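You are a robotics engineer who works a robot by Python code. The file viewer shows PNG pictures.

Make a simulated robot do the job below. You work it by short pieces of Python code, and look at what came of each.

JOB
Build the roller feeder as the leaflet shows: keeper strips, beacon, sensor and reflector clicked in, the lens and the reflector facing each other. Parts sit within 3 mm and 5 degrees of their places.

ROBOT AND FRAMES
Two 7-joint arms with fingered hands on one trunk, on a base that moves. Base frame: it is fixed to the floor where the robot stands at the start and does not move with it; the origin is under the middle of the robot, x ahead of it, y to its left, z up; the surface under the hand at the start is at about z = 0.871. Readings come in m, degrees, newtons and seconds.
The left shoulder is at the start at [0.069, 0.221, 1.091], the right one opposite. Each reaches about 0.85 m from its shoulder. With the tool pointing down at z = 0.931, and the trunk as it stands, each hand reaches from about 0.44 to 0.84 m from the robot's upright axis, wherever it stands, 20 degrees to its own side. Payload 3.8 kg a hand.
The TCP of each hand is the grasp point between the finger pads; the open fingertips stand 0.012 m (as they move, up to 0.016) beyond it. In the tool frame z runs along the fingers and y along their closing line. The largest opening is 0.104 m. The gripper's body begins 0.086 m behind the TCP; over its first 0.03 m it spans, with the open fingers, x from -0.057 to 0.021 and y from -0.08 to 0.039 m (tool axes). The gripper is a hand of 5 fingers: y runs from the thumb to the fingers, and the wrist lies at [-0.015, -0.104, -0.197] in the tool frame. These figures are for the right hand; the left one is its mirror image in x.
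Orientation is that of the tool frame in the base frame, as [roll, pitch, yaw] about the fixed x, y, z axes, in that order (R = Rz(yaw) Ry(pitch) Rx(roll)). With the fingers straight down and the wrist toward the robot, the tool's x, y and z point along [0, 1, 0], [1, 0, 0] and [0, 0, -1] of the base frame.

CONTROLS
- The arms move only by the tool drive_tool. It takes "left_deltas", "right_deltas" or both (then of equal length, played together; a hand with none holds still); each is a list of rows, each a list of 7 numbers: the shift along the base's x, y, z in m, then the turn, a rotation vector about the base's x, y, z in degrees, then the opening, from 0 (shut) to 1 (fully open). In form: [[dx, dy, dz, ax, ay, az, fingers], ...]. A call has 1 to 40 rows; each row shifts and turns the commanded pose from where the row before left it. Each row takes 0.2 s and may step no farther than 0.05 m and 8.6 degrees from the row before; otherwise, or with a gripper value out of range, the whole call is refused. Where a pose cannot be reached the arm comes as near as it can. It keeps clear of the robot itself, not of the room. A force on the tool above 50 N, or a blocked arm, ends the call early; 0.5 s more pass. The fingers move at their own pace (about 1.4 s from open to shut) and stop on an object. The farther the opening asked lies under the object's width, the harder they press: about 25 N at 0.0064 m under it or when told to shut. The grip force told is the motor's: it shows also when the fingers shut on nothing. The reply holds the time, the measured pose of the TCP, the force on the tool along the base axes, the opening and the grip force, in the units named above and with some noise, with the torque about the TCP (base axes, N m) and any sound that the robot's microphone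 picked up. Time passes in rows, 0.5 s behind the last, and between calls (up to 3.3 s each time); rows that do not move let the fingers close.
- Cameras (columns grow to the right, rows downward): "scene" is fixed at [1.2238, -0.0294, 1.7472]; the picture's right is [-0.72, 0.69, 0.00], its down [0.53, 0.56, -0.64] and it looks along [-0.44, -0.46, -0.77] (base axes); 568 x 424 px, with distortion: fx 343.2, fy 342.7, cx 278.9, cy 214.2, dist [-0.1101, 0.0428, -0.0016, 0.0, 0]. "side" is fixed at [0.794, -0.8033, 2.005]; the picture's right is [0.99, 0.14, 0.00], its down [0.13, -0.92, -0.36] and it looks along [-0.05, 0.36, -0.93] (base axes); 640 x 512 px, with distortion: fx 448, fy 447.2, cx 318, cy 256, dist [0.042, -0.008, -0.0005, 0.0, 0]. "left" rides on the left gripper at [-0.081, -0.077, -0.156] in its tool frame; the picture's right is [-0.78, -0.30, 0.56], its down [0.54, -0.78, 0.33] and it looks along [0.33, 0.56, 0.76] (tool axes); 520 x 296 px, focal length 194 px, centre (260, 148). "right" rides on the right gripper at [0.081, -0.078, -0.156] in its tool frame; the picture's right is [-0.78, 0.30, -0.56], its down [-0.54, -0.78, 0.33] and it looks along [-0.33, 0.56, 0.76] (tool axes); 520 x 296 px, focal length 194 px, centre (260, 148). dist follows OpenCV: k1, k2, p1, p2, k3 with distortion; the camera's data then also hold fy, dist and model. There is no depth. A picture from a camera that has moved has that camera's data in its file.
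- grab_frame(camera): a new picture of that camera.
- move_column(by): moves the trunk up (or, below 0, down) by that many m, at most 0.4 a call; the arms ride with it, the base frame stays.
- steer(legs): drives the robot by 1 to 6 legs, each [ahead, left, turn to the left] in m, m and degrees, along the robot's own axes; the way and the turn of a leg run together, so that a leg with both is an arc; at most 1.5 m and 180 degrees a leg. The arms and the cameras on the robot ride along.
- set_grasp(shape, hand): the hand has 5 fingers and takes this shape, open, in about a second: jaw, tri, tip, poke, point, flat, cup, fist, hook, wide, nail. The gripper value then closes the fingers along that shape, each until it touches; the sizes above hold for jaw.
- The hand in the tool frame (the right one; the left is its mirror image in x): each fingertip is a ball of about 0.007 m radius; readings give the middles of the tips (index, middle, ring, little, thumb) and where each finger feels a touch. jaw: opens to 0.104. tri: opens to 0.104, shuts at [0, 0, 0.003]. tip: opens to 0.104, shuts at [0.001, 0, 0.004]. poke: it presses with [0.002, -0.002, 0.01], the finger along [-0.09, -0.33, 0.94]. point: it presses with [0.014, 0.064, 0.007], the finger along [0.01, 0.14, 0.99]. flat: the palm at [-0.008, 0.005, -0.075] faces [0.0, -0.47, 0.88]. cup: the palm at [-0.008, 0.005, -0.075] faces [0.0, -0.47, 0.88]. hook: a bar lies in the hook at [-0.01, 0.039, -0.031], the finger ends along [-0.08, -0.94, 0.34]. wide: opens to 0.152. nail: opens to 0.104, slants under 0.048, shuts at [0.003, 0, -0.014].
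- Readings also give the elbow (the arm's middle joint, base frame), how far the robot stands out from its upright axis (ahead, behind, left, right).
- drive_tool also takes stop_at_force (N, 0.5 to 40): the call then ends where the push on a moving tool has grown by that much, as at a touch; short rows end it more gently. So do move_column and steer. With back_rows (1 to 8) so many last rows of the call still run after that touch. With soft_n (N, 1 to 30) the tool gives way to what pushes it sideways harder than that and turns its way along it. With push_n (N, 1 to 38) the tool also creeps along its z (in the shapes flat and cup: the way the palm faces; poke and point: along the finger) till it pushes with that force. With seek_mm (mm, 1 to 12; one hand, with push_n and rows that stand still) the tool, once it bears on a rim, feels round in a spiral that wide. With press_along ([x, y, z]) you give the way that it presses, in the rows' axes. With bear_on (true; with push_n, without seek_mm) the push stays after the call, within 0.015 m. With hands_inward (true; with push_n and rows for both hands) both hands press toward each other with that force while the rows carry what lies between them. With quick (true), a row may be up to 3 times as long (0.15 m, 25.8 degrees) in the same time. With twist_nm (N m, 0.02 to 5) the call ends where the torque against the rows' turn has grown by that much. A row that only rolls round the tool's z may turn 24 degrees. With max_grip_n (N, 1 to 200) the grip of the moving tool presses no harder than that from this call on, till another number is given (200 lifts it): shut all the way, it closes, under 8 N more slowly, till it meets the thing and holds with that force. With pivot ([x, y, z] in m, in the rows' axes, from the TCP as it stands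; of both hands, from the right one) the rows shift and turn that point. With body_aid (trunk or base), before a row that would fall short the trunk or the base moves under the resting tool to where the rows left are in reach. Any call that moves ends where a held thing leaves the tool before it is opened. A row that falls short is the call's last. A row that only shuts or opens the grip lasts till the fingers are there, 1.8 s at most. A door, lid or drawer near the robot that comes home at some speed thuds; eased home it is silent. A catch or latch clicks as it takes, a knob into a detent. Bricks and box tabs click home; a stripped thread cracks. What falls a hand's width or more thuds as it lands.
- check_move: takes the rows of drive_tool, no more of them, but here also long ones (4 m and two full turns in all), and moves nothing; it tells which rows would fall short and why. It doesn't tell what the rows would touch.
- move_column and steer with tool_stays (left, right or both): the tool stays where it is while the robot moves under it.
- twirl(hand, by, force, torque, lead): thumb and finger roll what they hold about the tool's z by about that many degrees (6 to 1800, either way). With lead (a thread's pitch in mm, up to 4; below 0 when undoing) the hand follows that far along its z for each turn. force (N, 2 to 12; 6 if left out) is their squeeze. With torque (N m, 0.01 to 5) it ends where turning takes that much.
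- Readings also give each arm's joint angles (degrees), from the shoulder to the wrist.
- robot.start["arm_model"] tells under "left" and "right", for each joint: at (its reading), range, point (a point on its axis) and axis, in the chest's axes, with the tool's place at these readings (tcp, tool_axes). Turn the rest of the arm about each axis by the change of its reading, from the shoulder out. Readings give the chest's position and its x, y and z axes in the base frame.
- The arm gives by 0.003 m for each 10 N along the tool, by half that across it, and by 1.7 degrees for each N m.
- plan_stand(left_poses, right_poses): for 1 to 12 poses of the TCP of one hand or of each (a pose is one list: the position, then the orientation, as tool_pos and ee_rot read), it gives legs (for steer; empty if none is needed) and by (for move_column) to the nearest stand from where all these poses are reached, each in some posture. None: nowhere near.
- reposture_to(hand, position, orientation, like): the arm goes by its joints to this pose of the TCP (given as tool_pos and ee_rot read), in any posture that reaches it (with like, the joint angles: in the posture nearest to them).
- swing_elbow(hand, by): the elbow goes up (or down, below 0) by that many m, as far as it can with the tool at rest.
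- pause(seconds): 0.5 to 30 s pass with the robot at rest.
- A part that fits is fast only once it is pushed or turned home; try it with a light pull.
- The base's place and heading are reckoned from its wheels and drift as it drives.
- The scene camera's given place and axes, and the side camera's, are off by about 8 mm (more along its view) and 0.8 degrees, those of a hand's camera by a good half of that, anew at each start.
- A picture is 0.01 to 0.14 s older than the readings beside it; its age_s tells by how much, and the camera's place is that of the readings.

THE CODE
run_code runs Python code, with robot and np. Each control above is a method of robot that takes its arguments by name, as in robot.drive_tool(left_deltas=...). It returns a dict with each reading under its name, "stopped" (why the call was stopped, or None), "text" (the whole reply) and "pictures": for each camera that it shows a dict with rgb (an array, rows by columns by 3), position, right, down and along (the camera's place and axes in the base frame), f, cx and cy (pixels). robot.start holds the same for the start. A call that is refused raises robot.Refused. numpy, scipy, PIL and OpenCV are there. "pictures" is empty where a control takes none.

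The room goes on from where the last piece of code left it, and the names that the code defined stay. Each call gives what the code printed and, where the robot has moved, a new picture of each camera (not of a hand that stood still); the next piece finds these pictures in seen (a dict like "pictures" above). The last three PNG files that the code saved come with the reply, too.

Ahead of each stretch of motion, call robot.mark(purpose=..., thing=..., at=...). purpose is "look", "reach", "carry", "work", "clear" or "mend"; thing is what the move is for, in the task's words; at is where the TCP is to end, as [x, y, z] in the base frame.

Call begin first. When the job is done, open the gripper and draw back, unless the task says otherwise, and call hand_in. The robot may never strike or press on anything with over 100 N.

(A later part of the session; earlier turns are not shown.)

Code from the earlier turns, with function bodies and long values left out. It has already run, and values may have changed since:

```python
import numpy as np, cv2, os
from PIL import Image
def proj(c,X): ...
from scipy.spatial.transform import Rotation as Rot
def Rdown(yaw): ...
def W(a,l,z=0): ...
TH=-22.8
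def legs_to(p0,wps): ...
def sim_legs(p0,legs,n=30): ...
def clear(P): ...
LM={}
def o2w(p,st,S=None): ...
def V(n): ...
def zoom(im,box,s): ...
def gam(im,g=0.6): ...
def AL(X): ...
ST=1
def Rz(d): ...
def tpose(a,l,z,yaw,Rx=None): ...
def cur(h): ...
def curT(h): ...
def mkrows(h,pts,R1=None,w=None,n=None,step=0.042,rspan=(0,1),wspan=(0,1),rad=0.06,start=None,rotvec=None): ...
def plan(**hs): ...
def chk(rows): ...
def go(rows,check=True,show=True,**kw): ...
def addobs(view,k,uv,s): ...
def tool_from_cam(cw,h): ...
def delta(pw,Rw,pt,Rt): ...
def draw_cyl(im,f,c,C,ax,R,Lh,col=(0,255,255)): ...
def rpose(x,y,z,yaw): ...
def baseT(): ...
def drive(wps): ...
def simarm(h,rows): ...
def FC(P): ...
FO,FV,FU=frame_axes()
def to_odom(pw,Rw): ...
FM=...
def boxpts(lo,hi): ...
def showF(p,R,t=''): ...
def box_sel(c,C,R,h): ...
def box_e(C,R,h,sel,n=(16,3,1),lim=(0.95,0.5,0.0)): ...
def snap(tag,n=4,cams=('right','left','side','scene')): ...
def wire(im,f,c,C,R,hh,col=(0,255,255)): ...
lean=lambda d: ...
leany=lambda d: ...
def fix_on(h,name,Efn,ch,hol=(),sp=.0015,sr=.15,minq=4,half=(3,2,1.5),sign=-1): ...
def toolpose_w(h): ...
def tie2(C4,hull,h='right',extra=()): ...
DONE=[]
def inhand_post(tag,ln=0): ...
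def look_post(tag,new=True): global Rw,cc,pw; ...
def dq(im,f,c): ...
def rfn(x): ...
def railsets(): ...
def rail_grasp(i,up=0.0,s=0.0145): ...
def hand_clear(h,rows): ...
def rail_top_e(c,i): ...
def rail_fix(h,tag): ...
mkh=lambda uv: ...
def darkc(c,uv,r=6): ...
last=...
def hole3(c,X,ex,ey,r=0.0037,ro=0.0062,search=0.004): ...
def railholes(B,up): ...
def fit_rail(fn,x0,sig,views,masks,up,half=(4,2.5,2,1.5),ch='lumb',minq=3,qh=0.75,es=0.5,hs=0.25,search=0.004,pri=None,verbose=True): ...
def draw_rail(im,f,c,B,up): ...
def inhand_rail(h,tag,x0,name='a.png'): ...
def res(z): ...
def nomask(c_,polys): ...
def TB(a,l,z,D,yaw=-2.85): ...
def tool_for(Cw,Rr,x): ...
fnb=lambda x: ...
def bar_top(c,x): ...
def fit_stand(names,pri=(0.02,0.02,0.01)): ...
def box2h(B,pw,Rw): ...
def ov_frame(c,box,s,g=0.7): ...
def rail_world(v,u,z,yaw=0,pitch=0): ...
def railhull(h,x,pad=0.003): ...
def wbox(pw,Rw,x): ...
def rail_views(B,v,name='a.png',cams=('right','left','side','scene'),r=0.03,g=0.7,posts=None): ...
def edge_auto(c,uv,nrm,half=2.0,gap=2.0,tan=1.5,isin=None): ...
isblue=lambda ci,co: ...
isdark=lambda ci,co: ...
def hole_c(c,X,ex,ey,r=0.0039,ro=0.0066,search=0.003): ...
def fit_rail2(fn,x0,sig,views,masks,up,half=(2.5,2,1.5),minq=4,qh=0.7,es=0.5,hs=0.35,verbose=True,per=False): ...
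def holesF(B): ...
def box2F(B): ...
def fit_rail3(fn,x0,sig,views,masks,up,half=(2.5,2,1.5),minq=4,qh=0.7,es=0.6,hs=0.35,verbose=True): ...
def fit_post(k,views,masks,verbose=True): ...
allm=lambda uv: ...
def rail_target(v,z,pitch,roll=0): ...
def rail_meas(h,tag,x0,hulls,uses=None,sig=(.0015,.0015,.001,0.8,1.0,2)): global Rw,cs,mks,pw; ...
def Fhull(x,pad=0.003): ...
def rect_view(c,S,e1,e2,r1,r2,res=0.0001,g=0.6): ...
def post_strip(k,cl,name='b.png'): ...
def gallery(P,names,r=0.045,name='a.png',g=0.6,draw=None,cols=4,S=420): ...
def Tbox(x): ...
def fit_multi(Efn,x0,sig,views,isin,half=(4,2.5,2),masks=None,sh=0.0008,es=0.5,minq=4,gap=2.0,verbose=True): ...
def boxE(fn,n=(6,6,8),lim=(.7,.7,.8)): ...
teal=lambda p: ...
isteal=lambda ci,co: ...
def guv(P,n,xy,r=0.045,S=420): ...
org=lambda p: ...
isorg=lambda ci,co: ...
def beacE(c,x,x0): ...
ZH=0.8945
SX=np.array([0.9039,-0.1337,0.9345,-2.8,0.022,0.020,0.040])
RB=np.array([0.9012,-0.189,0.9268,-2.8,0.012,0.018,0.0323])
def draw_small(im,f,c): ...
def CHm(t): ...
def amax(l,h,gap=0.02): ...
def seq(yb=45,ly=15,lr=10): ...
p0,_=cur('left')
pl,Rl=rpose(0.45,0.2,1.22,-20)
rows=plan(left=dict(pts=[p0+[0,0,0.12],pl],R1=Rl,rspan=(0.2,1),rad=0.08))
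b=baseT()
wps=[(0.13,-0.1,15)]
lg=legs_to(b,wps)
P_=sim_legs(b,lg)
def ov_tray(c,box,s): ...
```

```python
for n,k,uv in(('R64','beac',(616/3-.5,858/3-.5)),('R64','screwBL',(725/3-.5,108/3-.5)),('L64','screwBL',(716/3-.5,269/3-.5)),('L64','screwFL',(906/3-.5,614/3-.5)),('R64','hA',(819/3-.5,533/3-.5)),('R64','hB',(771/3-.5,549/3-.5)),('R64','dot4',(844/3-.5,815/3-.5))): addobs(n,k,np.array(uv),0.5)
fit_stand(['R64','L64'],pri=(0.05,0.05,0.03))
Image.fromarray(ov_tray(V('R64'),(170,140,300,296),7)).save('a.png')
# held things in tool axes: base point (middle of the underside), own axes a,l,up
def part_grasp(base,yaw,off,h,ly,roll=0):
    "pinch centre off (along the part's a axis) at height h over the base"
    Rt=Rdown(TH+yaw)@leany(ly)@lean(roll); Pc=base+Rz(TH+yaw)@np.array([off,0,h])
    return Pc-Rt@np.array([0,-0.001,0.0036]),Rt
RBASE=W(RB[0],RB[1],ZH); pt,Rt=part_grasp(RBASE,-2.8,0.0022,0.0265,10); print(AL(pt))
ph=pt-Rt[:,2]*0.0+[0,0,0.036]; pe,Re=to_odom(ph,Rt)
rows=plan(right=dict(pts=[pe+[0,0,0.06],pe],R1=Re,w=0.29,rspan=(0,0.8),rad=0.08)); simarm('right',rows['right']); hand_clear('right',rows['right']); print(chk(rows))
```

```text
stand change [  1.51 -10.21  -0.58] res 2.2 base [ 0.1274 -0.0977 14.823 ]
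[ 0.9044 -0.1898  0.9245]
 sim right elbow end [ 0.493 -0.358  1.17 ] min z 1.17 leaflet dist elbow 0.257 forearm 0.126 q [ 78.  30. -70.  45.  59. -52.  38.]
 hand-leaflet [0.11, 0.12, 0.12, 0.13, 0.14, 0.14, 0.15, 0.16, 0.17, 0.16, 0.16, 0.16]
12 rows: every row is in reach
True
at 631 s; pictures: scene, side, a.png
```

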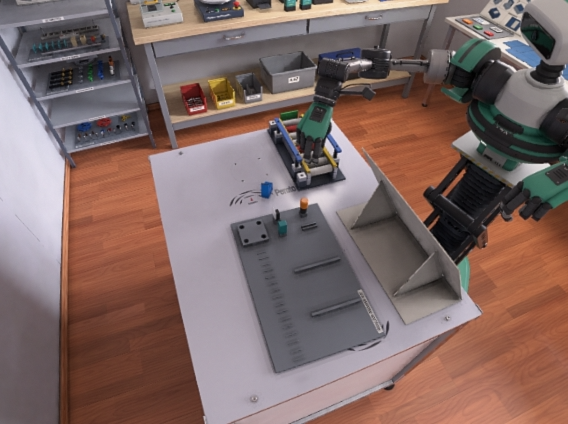

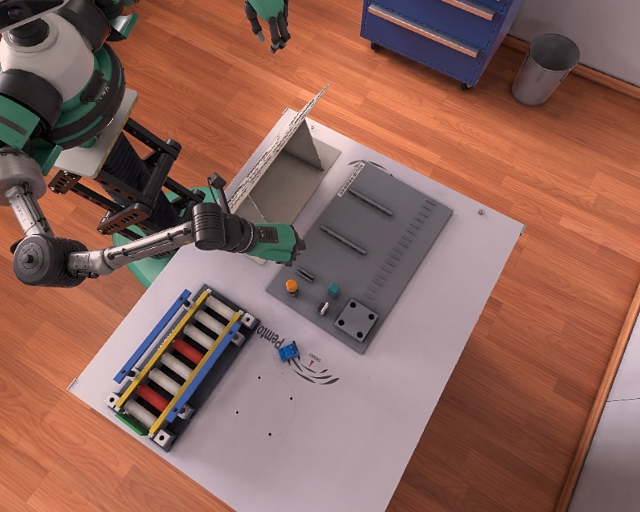

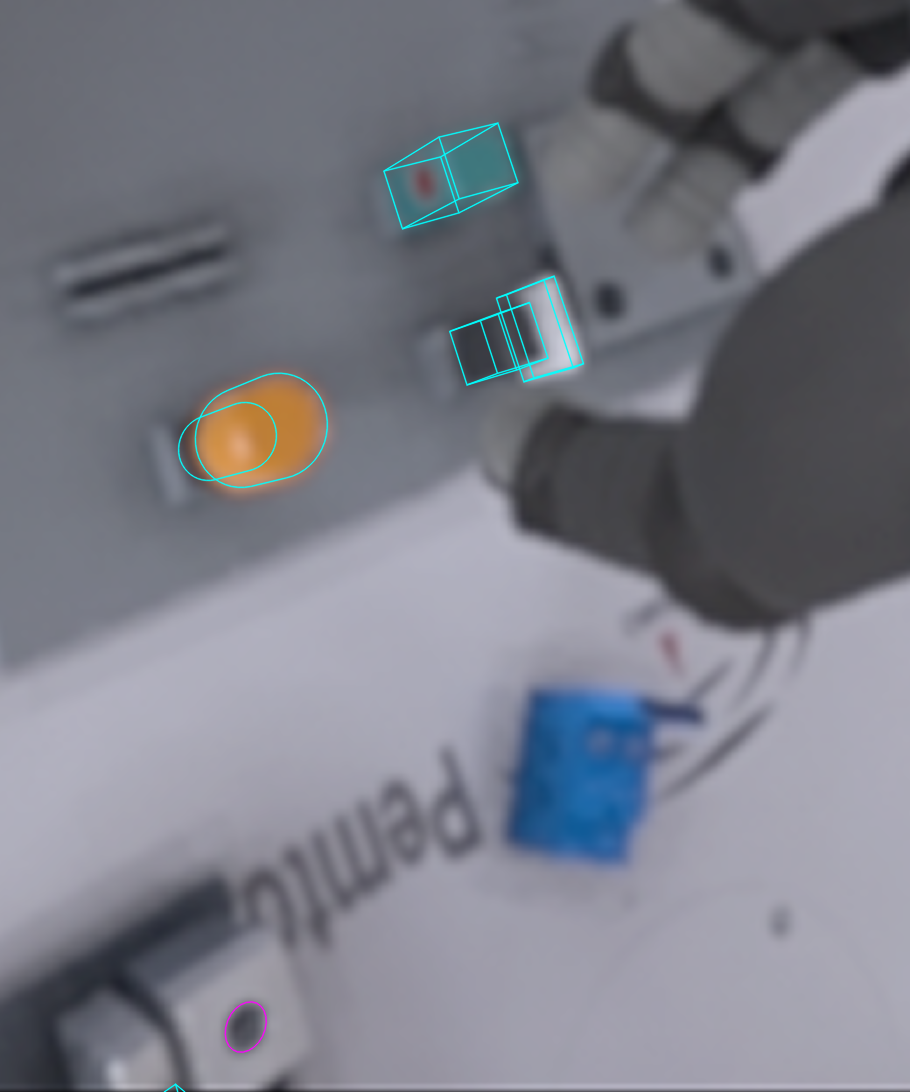

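```python
robot.mark(purpose="reach",thing="reflector",at=to_odom(pt,Rt)[0].tolist())
r=go(rows)
C4=snap('f1',6)
c=V('Rf1'); im,f=zoom(gam(c['rgb'],0.6),(120,100,320,280),6); draw_small(im,f,c); Image.fromarray(im).save('a.png'); print(last['right_fingertips'])
```

```text
12 rows: every row is in reach
t=634.1 stopped=None
 right: p=[0.8427, -0.4953, 0.9604] rot=[179.7, -9.9, 72.7] F=[0.4, 0.5, 0.3] T=[-0.01, 0.0, 0.0] w=0.0282 g=0.2 q=[77.3, 30.5, -69.8, 45.3, 58.2, -52.2, 38.6] el=[0.4011, -0.5585, 1.1694]
 right joints allow a turn about the tool's z of: [40.0, -30.0]
  table right [ 0.9037 -0.1899  0.9604 -3.0286]
[[0.008, 0.0221, 0.0038], [-0.0091, 0.0211, 0.004], [-0.0248, -0.0066, -0.0546], [-0.0357, -0.0077, -0.0626], [0.0003, -0.0217, 0.0028]]
at 634 s; pictures: scene, right, side, a.png
```

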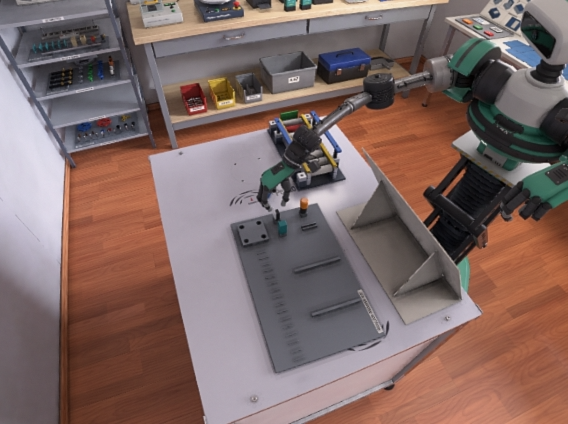

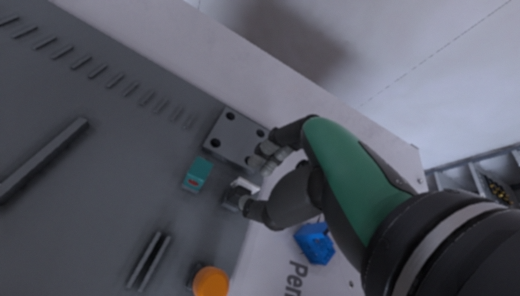

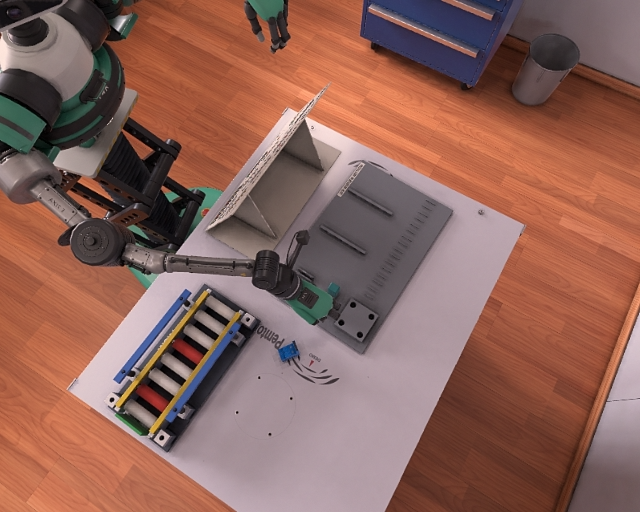

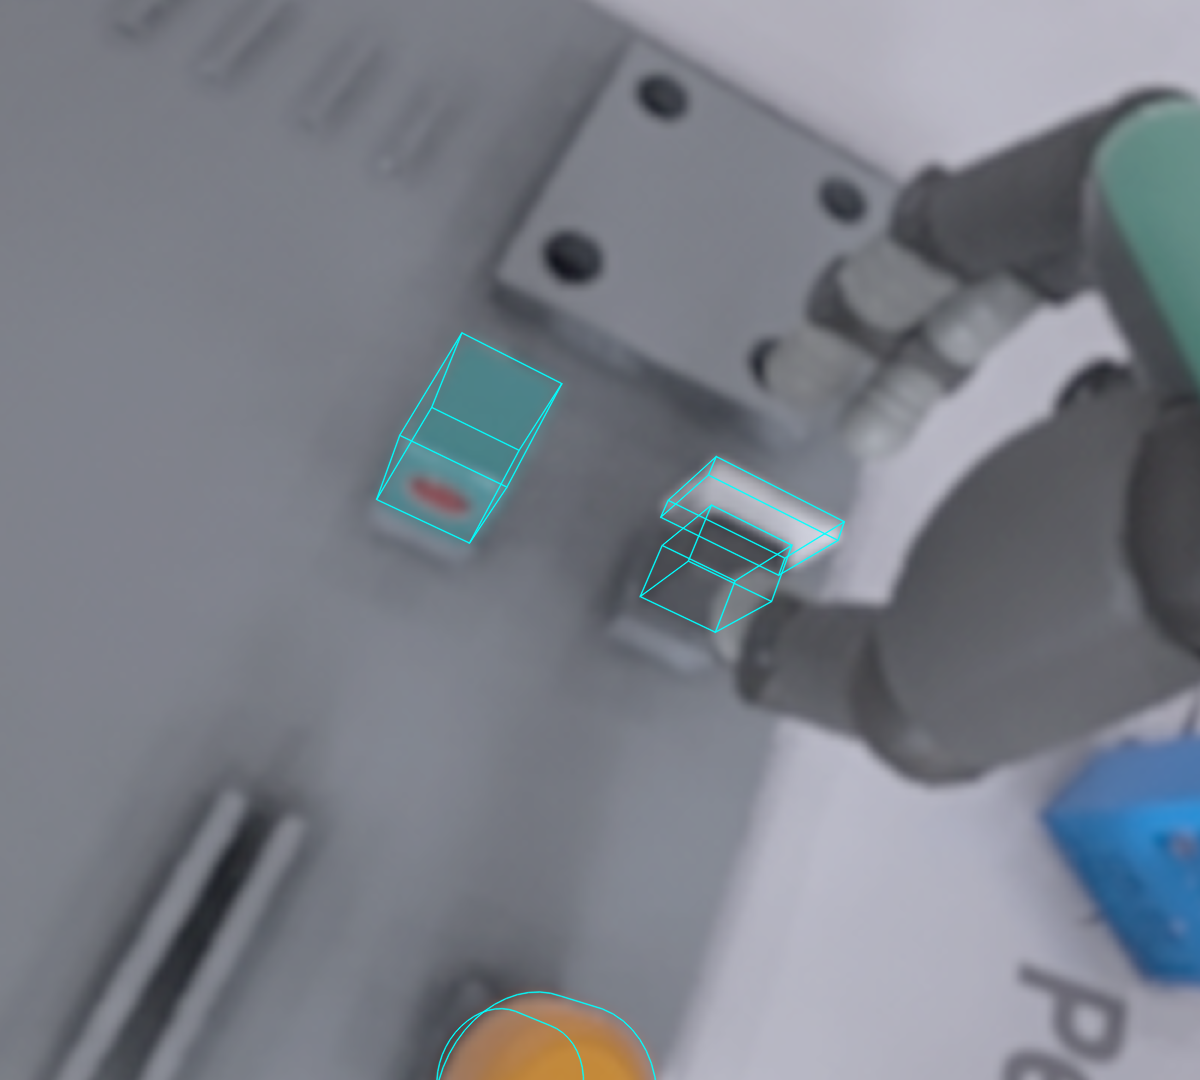

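```python
pw,Rw=toolpose_w('right'); dp,dr=delta(pw,Rw,pt,Rt); print(dp,dr)
fz=[0.2,0.32,0.28,0.14,0.06]; fx=[0.5,0.5,0,0,0]
r=go({'right':[[dp[0]*a,dp[1]*a,dp[2]*b,*(dr*a),0.27] for a,b in zip(fx,fz)]},check=False,stop_at_force=3)
if r['stopped'] is None:
    snap('f2',4,cams=('right',))
    r=go({'right':[[0]*7]*2},check=False,max_grip_n=10); C4=snap('f3',6); print(last['right_fingertips'])
    ims=[]
    for n in('Rf2','Rf3'):
        c=V(n); im,f=zoom(gam(c['rgb'],0.6),(170,120,300,240),6); draw_small(im,f,c); ims.append(im)
    Image.fromarray(np.hstack(ims)).save('a.png')
```

```text
[ 0.0006 -0.     -0.0359] [0.183  0.2527 0.2289]
t=635.9 stopped=None
 right: p=[0.8429, -0.4962, 0.9246] rot=[-179.8, -10.2, 73.1] F=[-0.3, 0.3, 0.0] T=[-0.01, -0.02, -0.03] w=0.0282 g=0.1 q=[74.8, 27.7, -69.0, 39.7, 58.8, -48.3, 35.5] el=[0.4042, -0.5437, 1.1585]
 right joints allow a turn about the tool's z of: [30.0, -20.0]
  table right [ 0.9041 -0.1907  0.9246 -2.5416]
t=637.2 stopped=None
 right: p=[0.8431, -0.4962, 0.9241] rot=[-179.8, -10.1, 73.1] F=[-0.3, -0.5, -1.0] T=[-0.04, -0.02, 0.0] w=0.0122 g=10.1 q=[74.8, 27.6, -69.0, 39.6, 58.8, -48.2, 35.4] el=[0.4042, -0.5437, 1.1585]
 left_mean force: [-0.14, 0.05, 0.16]
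 right_mean force: [-0.1, -0.05, -0.01]
 right_touch: [[0.0086, 0.0094, 0.0036], [-0.0078, 0.0088, 0.0034], None, None, [-0.0006, -0.0091, 0.0028]]
 right joints allow a turn about the tool's z of: [30.0, -20.0]
  table right [ 0.9043 -0.1907  0.9241 -2.542 ]
[[0.0092, 0.0137, 0.0036], [-0.0081, 0.0139, 0.0039], [-0.0246, -0.0072, -0.0587], [-0.036, -0.0083, -0.0646], [0.0006, -0.0135, 0.0026]]
at 637 s; pictures: scene, right, side, a.png
```

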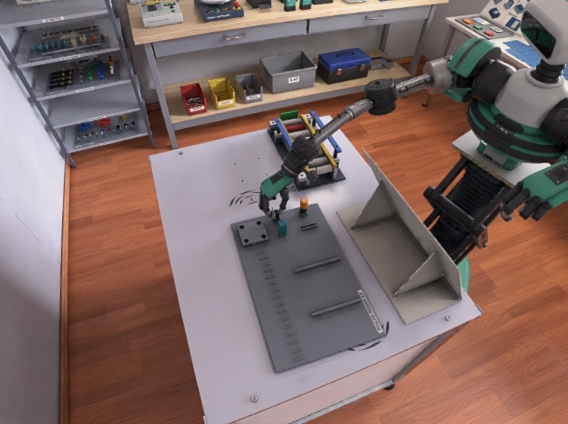

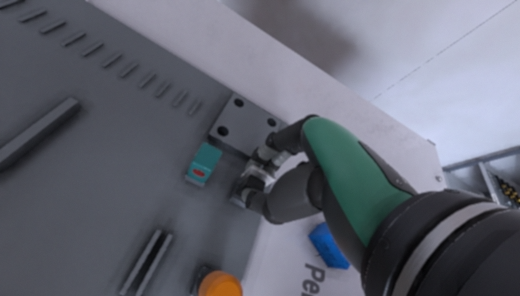

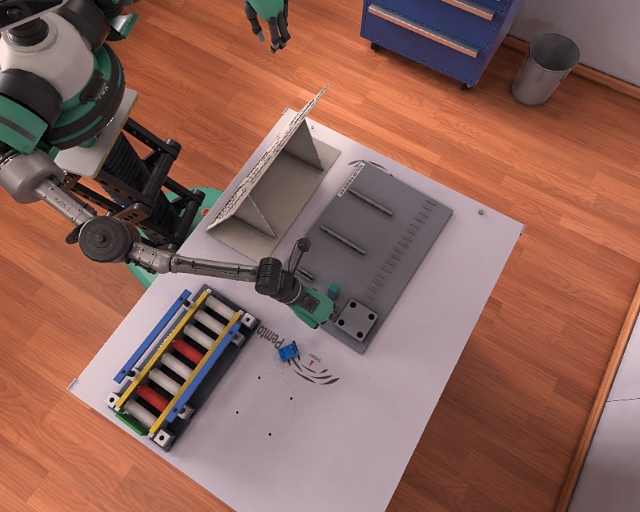

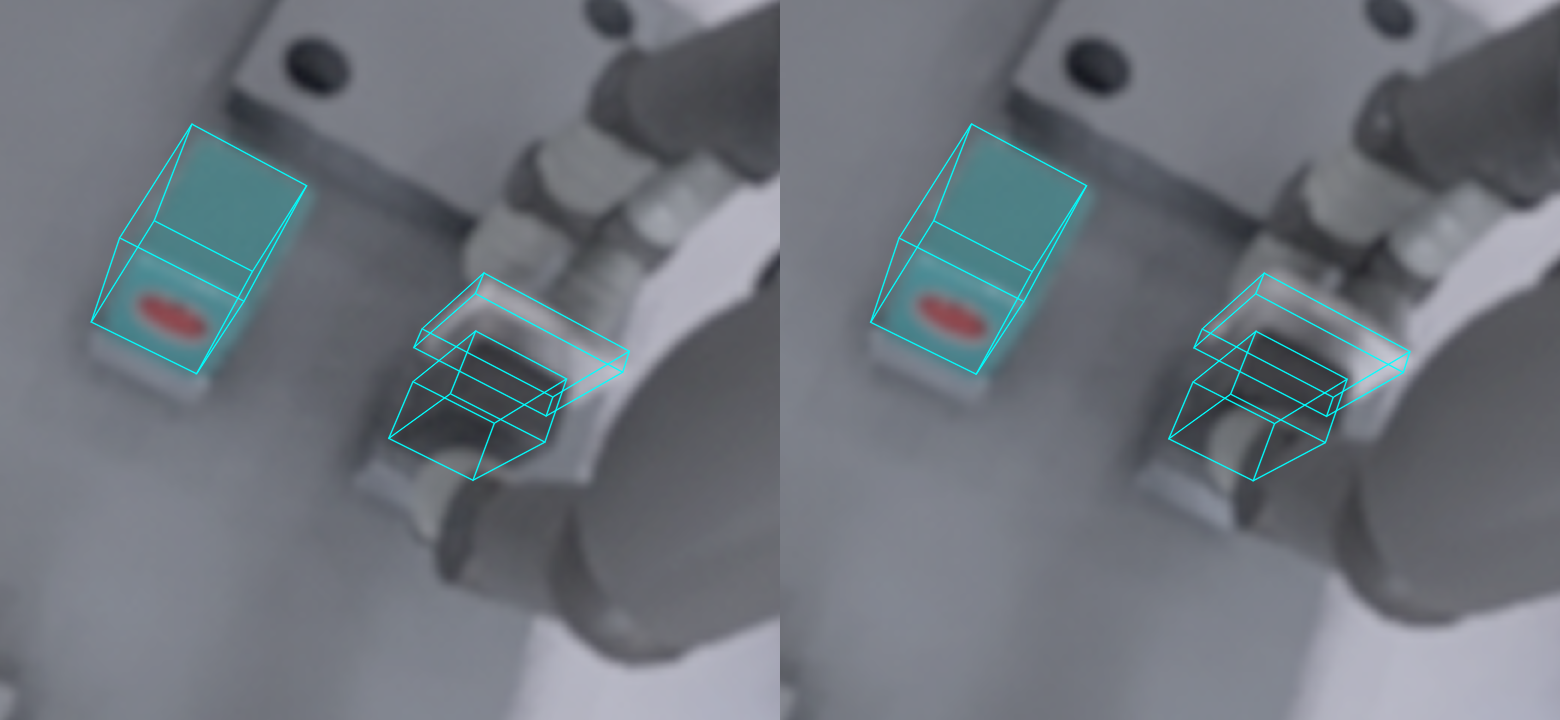

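```python
cc,pw,Rw=fix_on('right','Rf3',lambda c:box_e(*Tbox(SX),box_sel(c,*Tbox(SX)),n=(6,6,4),lim=(.7,.7,.7)),'teal',hol=(),sp=0.001,sr=0.1,half=(2.5,2),minq=3)
RIN=(Rw.T@(RBASE-pw),Rw.T@Rz(TH-2.8)); print(RIN[0]*1e3)
def part_pose(pw,Rw,IN): return pw+Rw@IN[0],Rw@IN[1]
def tool_at(base,Rp,IN): Rt=Rp@IN[1].T; return base-Rt@IN[0],Rt
RF=np.array([FV,FU,[0,0,1.]]).T; ZK=0.9263
ptw,Rtw=tool_at(np.r_[LM['refl'][:2],ZK+0.030],RF,RIN); pe,Re=to_odom(ptw,Rtw); showF(ptw,Rtw)
p0,_=cur('right')
path=[p0+[0,0,0.115],tpose(0.62,-0.62,1.045,0)[0],pe]
rows=mkrows('right',pts=path,R1=Re,w=0,rspan=(0.2,0.8),rad=0.06,step=0.036)
P=AL(o2w(p0+np.cumsum(rows[:,:3],0),ST)); print(P.round(3)); simarm('right',rows); print(chk({'right':rows}))
```

```text
n 32 med 0.54 shift [0.3 1.9 0.1] [ 0.02 -0.06  0.02]
vis a,l,z [ 0.905  -0.1878  0.9251] yaw -2.37 lean a,l [0.24 9.99]
   read [ 0.9043 -0.1907  0.9241 -2.542 ]
[-6.7118 -3.6046 29.936 ]
 v,u,z-top [ -70.3 -156.6   58.7] yaw 0.43 lean v,u [-0.25  9.99]
[[ 0.904 -0.191  0.934]
 [ 0.904 -0.191  0.957]
 [ 0.904 -0.191  0.992]
 [ 0.897 -0.202  1.023]
 [ 0.88  -0.227  1.038]
 [ 0.861 -0.256  1.04 ]
 [ 0.842 -0.285  1.04 ]
 [ 0.823 -0.313  1.041]
 [ 0.804 -0.342  1.041]
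 [ 0.785 -0.371  1.042]
 [ 0.766 -0.399  1.042]
 [ 0.747 -0.428  1.042]
 [ 0.728 -0.457  1.043]
 [ 0.709 -0.486  1.043]
 [ 0.69  -0.514  1.044]
 [ 0.671 -0.543  1.044]
 [ 0.652 -0.572  1.044]
 [ 0.633 -0.6    1.04 ]
 [ 0.617 -0.62   1.019]
 [ 0.612 -0.622  0.996]
 [ 0.611 -0.623  0.987]]
 sim right elbow end [ 0.198 -0.597  1.273] min z 1.16 leaflet dist elbow 0.248 forearm 0.122 q [ 70. 115. -86.  93. 119. -38. -15.]
21 rows: every row is in reach
True
at 637 s; pictures: scene, side
```

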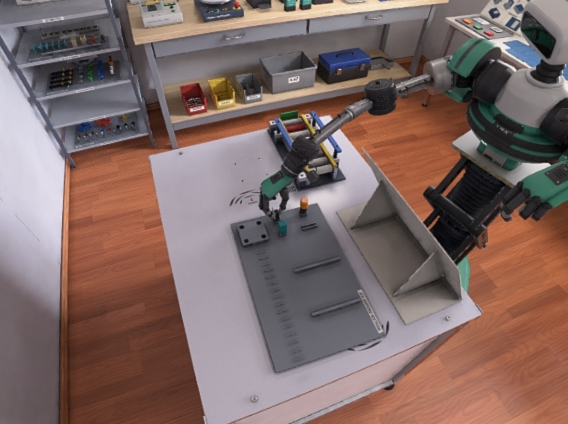

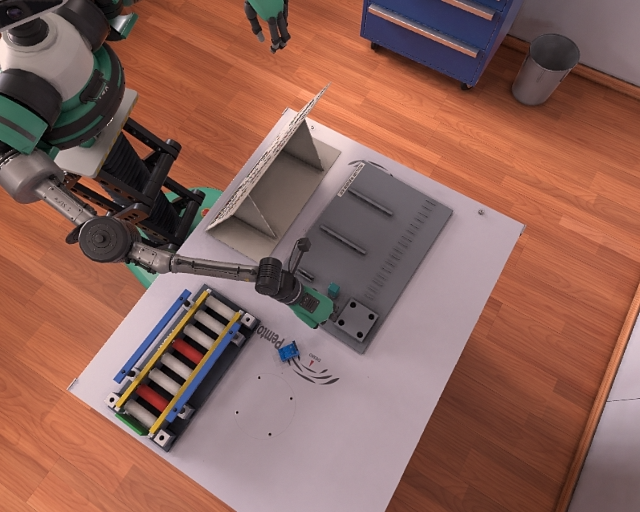

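```python
def carry_rows(pe,Re,zc=1.05,lift=(0.003,0.007,0.012),step=0.036):
    p0,R0=cur('right'); p1=p0+[0,0,sum(lift)]; a=p1.copy(); a[2]=zc; b=pe.copy(); b[2]=zc
    rows=mkrows('right',pts=[a,b,pe],R1=Re,w=0,rspan=(0.15,0.8),rad=0.06,step=step,start=(p1,R0)); rows[:,6]=0
    return np.vstack([[[0,0,z,0,0,0,0] for z in lift],rows])
rows=carry_rows(pe,Re); print(AL(o2w(p0+np.cumsum(rows[:,:3],0),ST)).round(3)[[0,1,2,3,4,5,6,7,-5,-4,-3,-2,-1]])
robot.mark(purpose="carry",thing="reflector",at=(pe-[0,0,0.03]).tolist())
r=go({'right':rows})
C4=snap('f4',8); print(last['right_fingertips'])
def refl_boxes(base,Rp):
    return [(base+Rp@[0,0,0.01615],Rp,np.array([.006,.009,.01615])),(base+Rp@[0.0084,0,0.0285],Rp,np.array([.002,.014,.015]))]
def draw_part(im,f,c,boxes,base,Rp,sock=None,L=0.012):
    for b in boxes: wire(im,f,c,*b)
    draw_cyl(im,f,c,base-Rp[:,2]*L/2,Rp[:,2],0.0045,L/2,(255,255,0))
    if sock:
        t=np.linspace(0,2*np.pi,24); P=LM[sock]+0.0049*np.c_[np.cos(t),np.sin(t),0*t]; cv2.polylines(im,[np.round(f(proj(c,P))*8).astype(np.int32)],True,(255,0,255),1,cv2.LINE_AA,3)
def hull_of(boxes,pad=0.003): return [C+boxpts(-hh-pad,hh+pad)@R.T for C,R,hh in boxes]
pw,Rw=toolpose_w('right'); base,Rp=part_pose(pw,Rw,RIN)
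cs,mks=tie2({k:C4[k] for k in('right','side','scene')},hull_of(refl_boxes(base,Rp))+[base+boxpts([-.006,-.006,-.02],[.006,.006,0])],extra=DONE)
pw,Rw=tool_from_cam(cs['right'],'right'); showF(pw,Rw,'vis'); showF(*toolpose_w('right'),'read'); base,Rp=part_pose(pw,Rw,RIN); print(FC(base)*1e3)
def part_views(P,draw,r=0.045,name='a.png',g=0.6,cams=('right','side','scene')):
    rows=[]
    for d in(None,draw):
        gallery(P,[cs[k] for k in cams],r=r,name=name,g=g,draw=d,cols=len(cams),S=540); rows.append(np.array(Image.open(name)))
    Image.fromarray(np.vstack(rows)).save(name)
part_views(base,lambda im,f,c:draw_part(im,f,c,refl_boxes(base,Rp),base,Rp,'refl'),r=0.055)
```

```text
[[ 0.904 -0.191  0.927]
 [ 0.904 -0.191  0.934]
 [ 0.904 -0.191  0.946]
 [ 0.904 -0.191  0.956]
 [ 0.904 -0.191  0.979]
 [ 0.903 -0.193  1.013]
 [ 0.892 -0.209  1.041]
 [ 0.874 -0.236  1.05 ]
 [ 0.642 -0.576  1.05 ]
 [ 0.623 -0.604  1.044]
 [ 0.611 -0.622  1.02 ]
 [ 0.611 -0.623  0.997]
 [ 0.611 -0.623  0.987]]
24 rows: every row is in reach
t=642.5 stopped=None
 right: p=[0.451, -0.8414, 0.988] rot=[-179.7, -9.9, 74.0] F=[0.3, 0.3, -0.4] T=[0.02, 0.01, 0.01] w=0.0122 g=10.1 q=[72.3, 115.2, -86.5, 93.5, 116.8, -38.8, -13.7] el=[0.0572, -0.7135, 1.2654]
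 right_touch: [[0.0081, 0.0091, 0.0041], [-0.0077, 0.0079, 0.0047], None, None, [-0.0005, -0.0086, 0.0026]]
 right joints allow a turn about the tool's z of: [130.0, -90.0]
  table right [ 0.6098 -0.6221  0.988  -1.6255]
[[0.0081, 0.0132, 0.004], [-0.0084, 0.0125, 0.0041], [-0.0251, -0.004, -0.0658], [-0.0366, -0.005, -0.0699], [0.0007, -0.0155, 0.0027]]
right n [21, 57] med 0.38 shift [ 1.9 -0.3  2.3] [0.05 0.17 0.14]
side n [43, 55] med 0.41 shift [0.2 0.1 1. ] [-0.01 -0.03  0.02]
scene n [19, 39] med 0.6 shift [-0.2 -0.8 -0.7] [ 0.01 -0.03  0.05]
vis v,u,z-top [ -69.4 -154.3   60.2] yaw 0.44 lean v,u [-0.35  9.72]
read v,u,z-top [ -71.2 -155.9   59.7] yaw 0.15 lean v,u [-0.32  9.85]
[ -73.1185 -155.8128  957.8932]
at 643 s; pictures: scene, right, side, a.png
```

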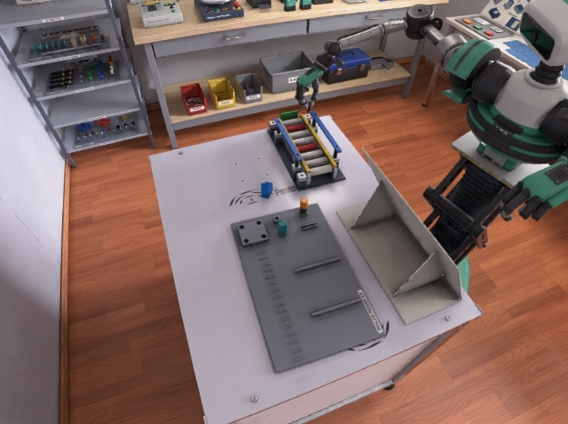

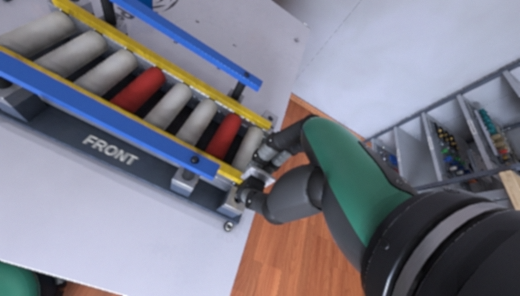

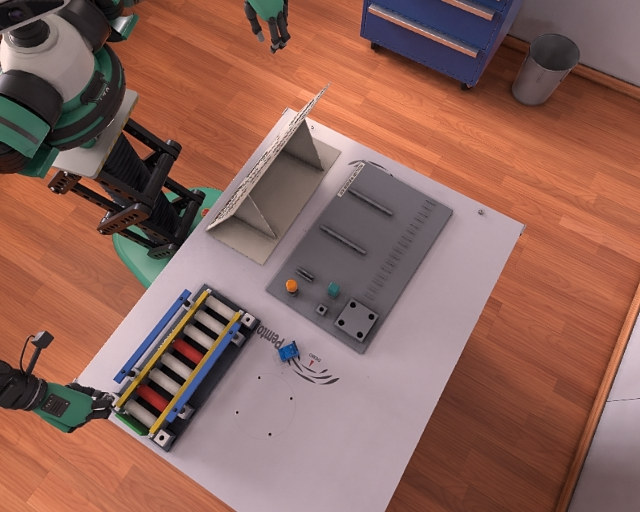

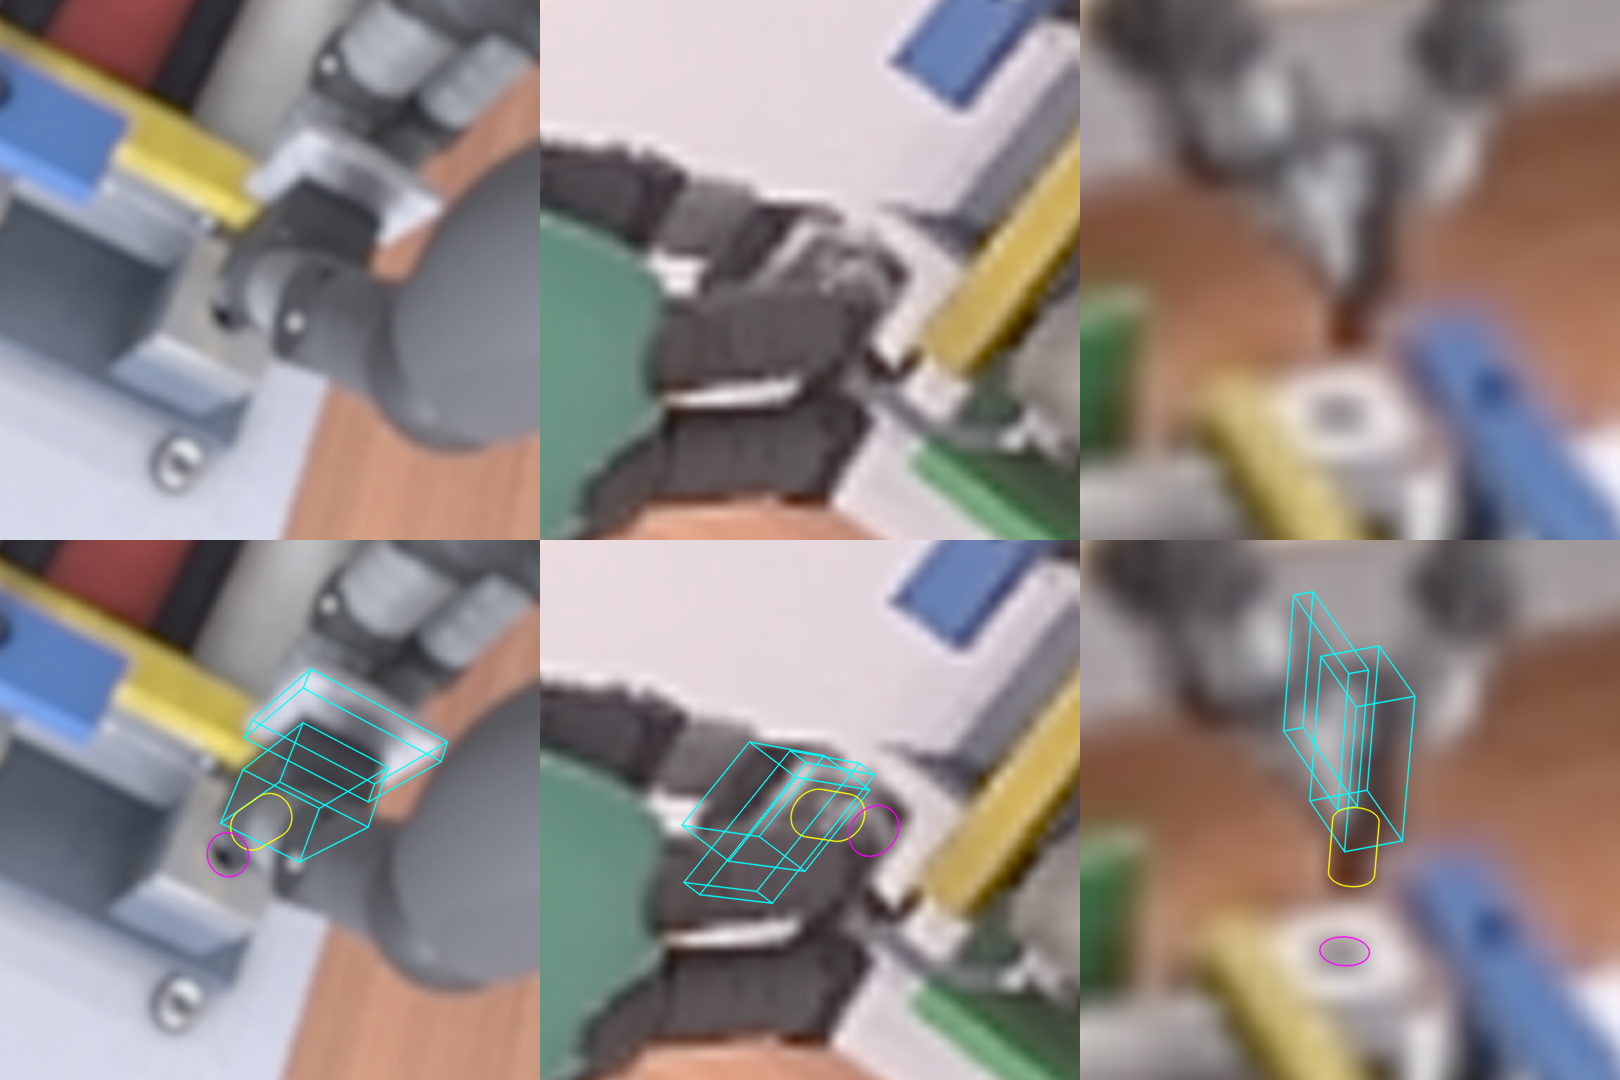

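```python
def big(cams,box,s,draws,name='a.png',g=0.6):
    ims=[]
    for c,d in zip(cams,draws):
        im,f=zoom(gam(c['rgb'],g),box,s)
        if d: d(im,f,c)
        ims.append(im)
    Image.fromarray(np.hstack(ims)).save(name)
big([cs['right']]*2,(225,155,285,215),14,[None,lambda im,f,c:draw_part(im,f,c,refl_boxes(base,Rp),base,Rp,'refl')])
big([V('Rf3'),V('Rf2')],(225,155,285,215),14,[None,None],name='b.png')
```

```text
at 643 s; pictures: a.png, b.png
```

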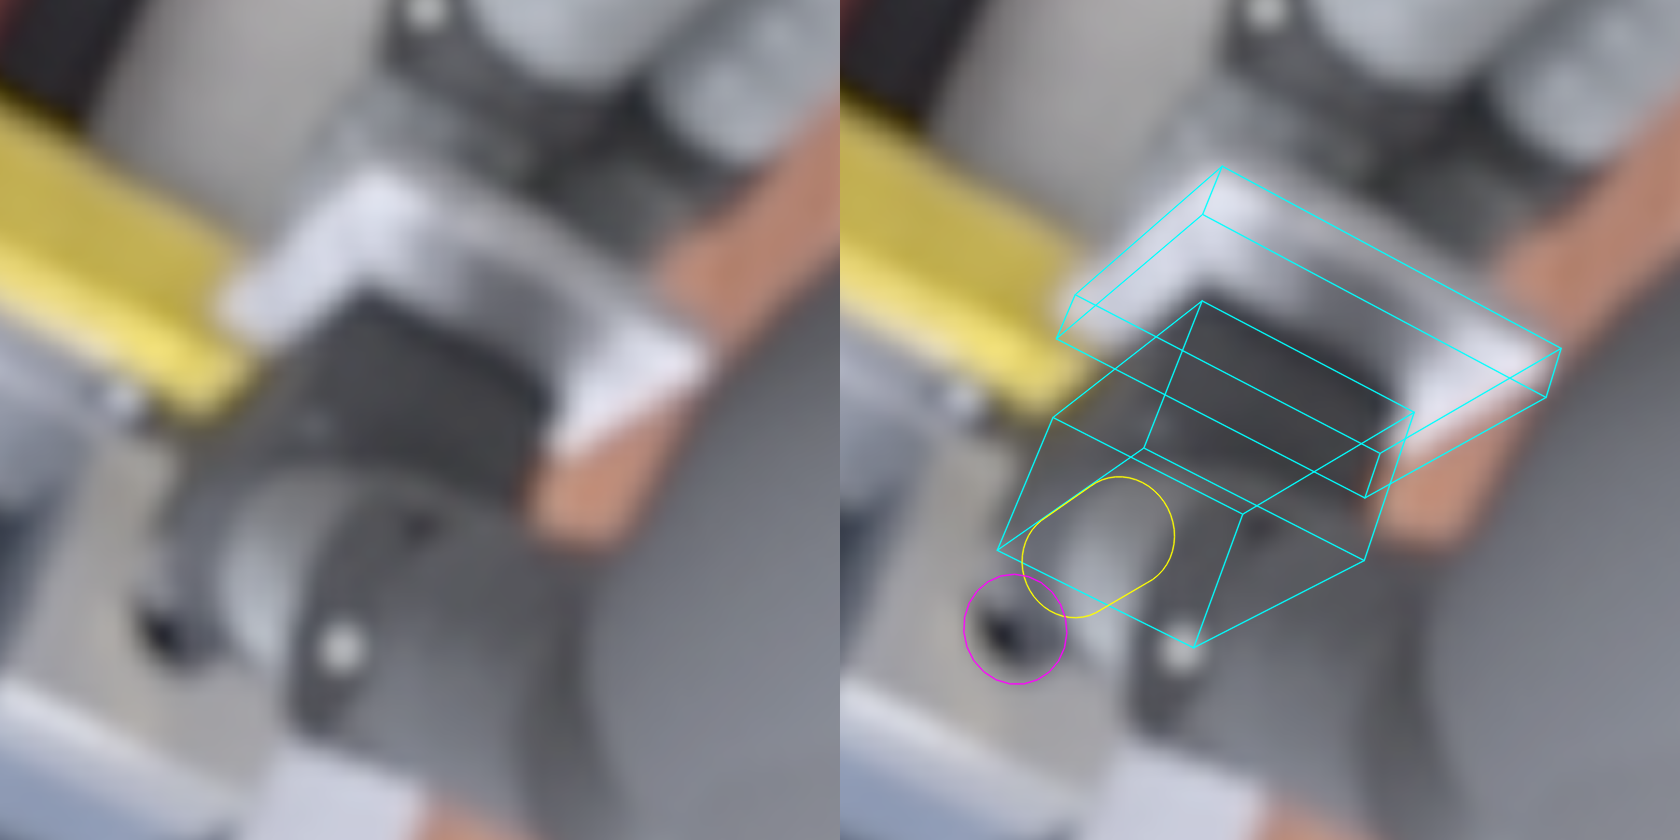

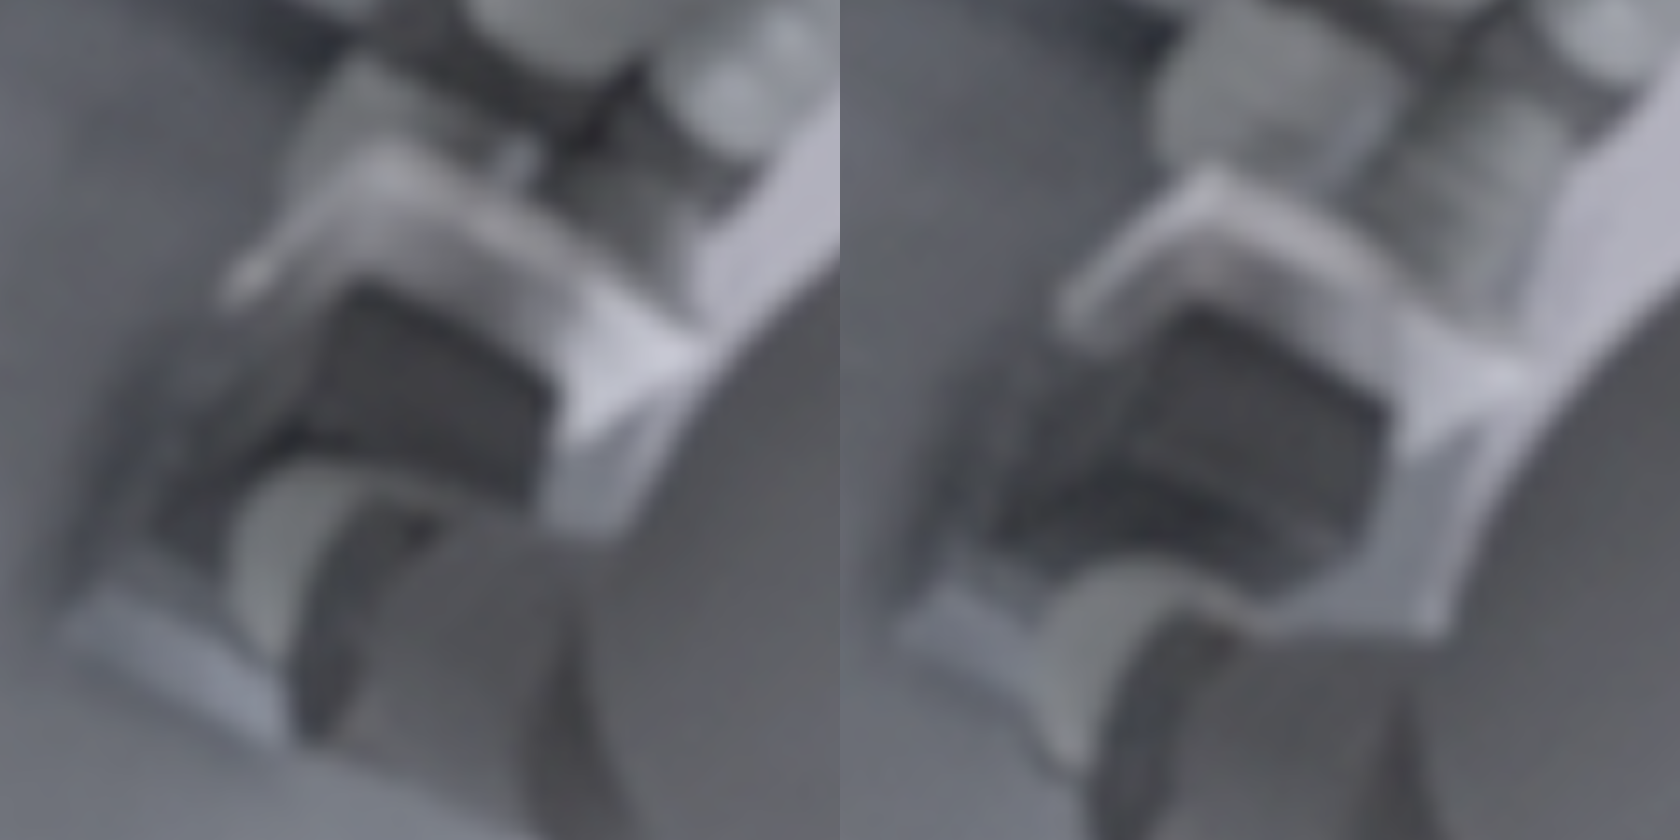

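```python
RIN=(RIN[0]+[0,0.0004,0],RIN[1]); base,Rp=part_pose(pw,Rw,RIN)
ptw,Rtw=tool_at(np.r_[LM['refl'][:2],ZK+0.016],RF,RIN); dp,dr=delta(pw,Rw,ptw,Rtw); print(dp,dr)
r=go({'right':[[dp[0]*a,dp[1]*a,dp[2]*b,*(dr*a),0] for a,b in((.6,.35),(.4,.4),(0,.25))]},check=False,stop_at_force=3)
def part_meas(tag,IN,boxfn,sock,box=None,s=14,L=0.012):
    global cs,mks,pw,Rw,base,Rp
    C4=snap(tag,8,cams=('right','side','scene')); pw,Rw=toolpose_w('right'); base,Rp=part_pose(pw,Rw,IN)
    cs,mks=tie2(C4,hull_of(boxfn(base,Rp))+[base+boxpts([-.006,-.006,-.016],[.006,.006,0])],extra=DONE)
    pw,Rw=tool_from_cam(cs['right'],'right'); showF(pw,Rw,'vis'); showF(*toolpose_w('right'),'read'); base,Rp=part_pose(pw,Rw,IN)
    tip=base-Rp[:,2]*L; print('base',((FC(base)-FC(LM[sock]))*1e3).round(1),'tip',((FC(tip)-FC(LM[sock]))*1e3).round(1),'rot',Rot.from_matrix(RF.T@Rp).as_rotvec(degrees=True).round(2),last['right_fingertips'][:2],last['right_fingertips'][4])
    def dr_(im,f,c):
        draw_part(im,f,c,boxfn(base,Rp),base,Rp,sock,L); hs=FM['hs']
        P=np.array([LM[sock]+a*hs*FV+b*hs*FU for a,b in((1,1),(1,-1),(-1,-1),(-1,1))]); cv2.polylines(im,[np.round(f(proj(c,P))*8).astype(np.int32)],True,(255,0,255),1,cv2.LINE_AA,3)
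    m=np.round(proj(cs['right'],base+Rp[:,2]*0.015)[0]).astype(int)
    big([cs['right']]*2,(m[0]-32,m[1]-30,m[0]+28,m[1]+30),s,[None,dr_],name='a.png')
    part_views(base,dr_,r=0.04,name='b.png',cams=('side','scene'))
part_meas('f5',RIN,refl_boxes,'refl')
```

```text
[-0.0019 -0.0019 -0.0156] [ 0.2349 -0.1788 -0.0173]
t=643.7 stopped=None
 right: p=[0.4493, -0.8422, 0.973] rot=[-179.9, -10.3, 74.1] F=[-0.1, -1.4, -0.2] T=[0.02, 0.0, -0.02] w=0.0122 g=10.1 q=[73.0, 114.3, -89.5, 92.4, 118.7, -36.9, -16.0] el=[0.0591, -0.7163, 1.2641]
 right_touch: [[0.0078, 0.0091, 0.0041], [-0.0089, 0.008, 0.0041], None, None, [0.0003, -0.0087, 0.0033]]
 right joints allow a turn about the tool's z of: [140.0, -90.0]
  table right [ 0.6084 -0.6233  0.973  -1.5592]
right n [12, 51] med 0.42 shift [ 2.2  0.6 -1.9] [-0.08  0.04  0.09]
side n [43, 53] med 0.4 shift [0.2 0.1 1. ] [-0.01 -0.03  0.03]
scene n [19, 41] med 0.6 shift [-0.2 -0.8 -0.7] [ 0.01 -0.03  0.05]
vis v,u,z-top [ -70.1 -155.9   43. ] yaw 0.32 lean v,u [-0.04 10.1 ]
read v,u,z-top [ -72.6 -157.1   44.7] yaw 0.22 lean v,u [-0.14 10.24]
base [ 0.7  0.7 14.4] tip [0.8 0.7 2.4] rot [ 0.1  -0.19 -0.11] [[0.0081, 0.0132, 0.004], [-0.0084, 0.0125, 0.0041]] [0.0007, -0.0155, 0.0027]
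at 644 s; pictures: scene, right, side, a.png, b.png
```

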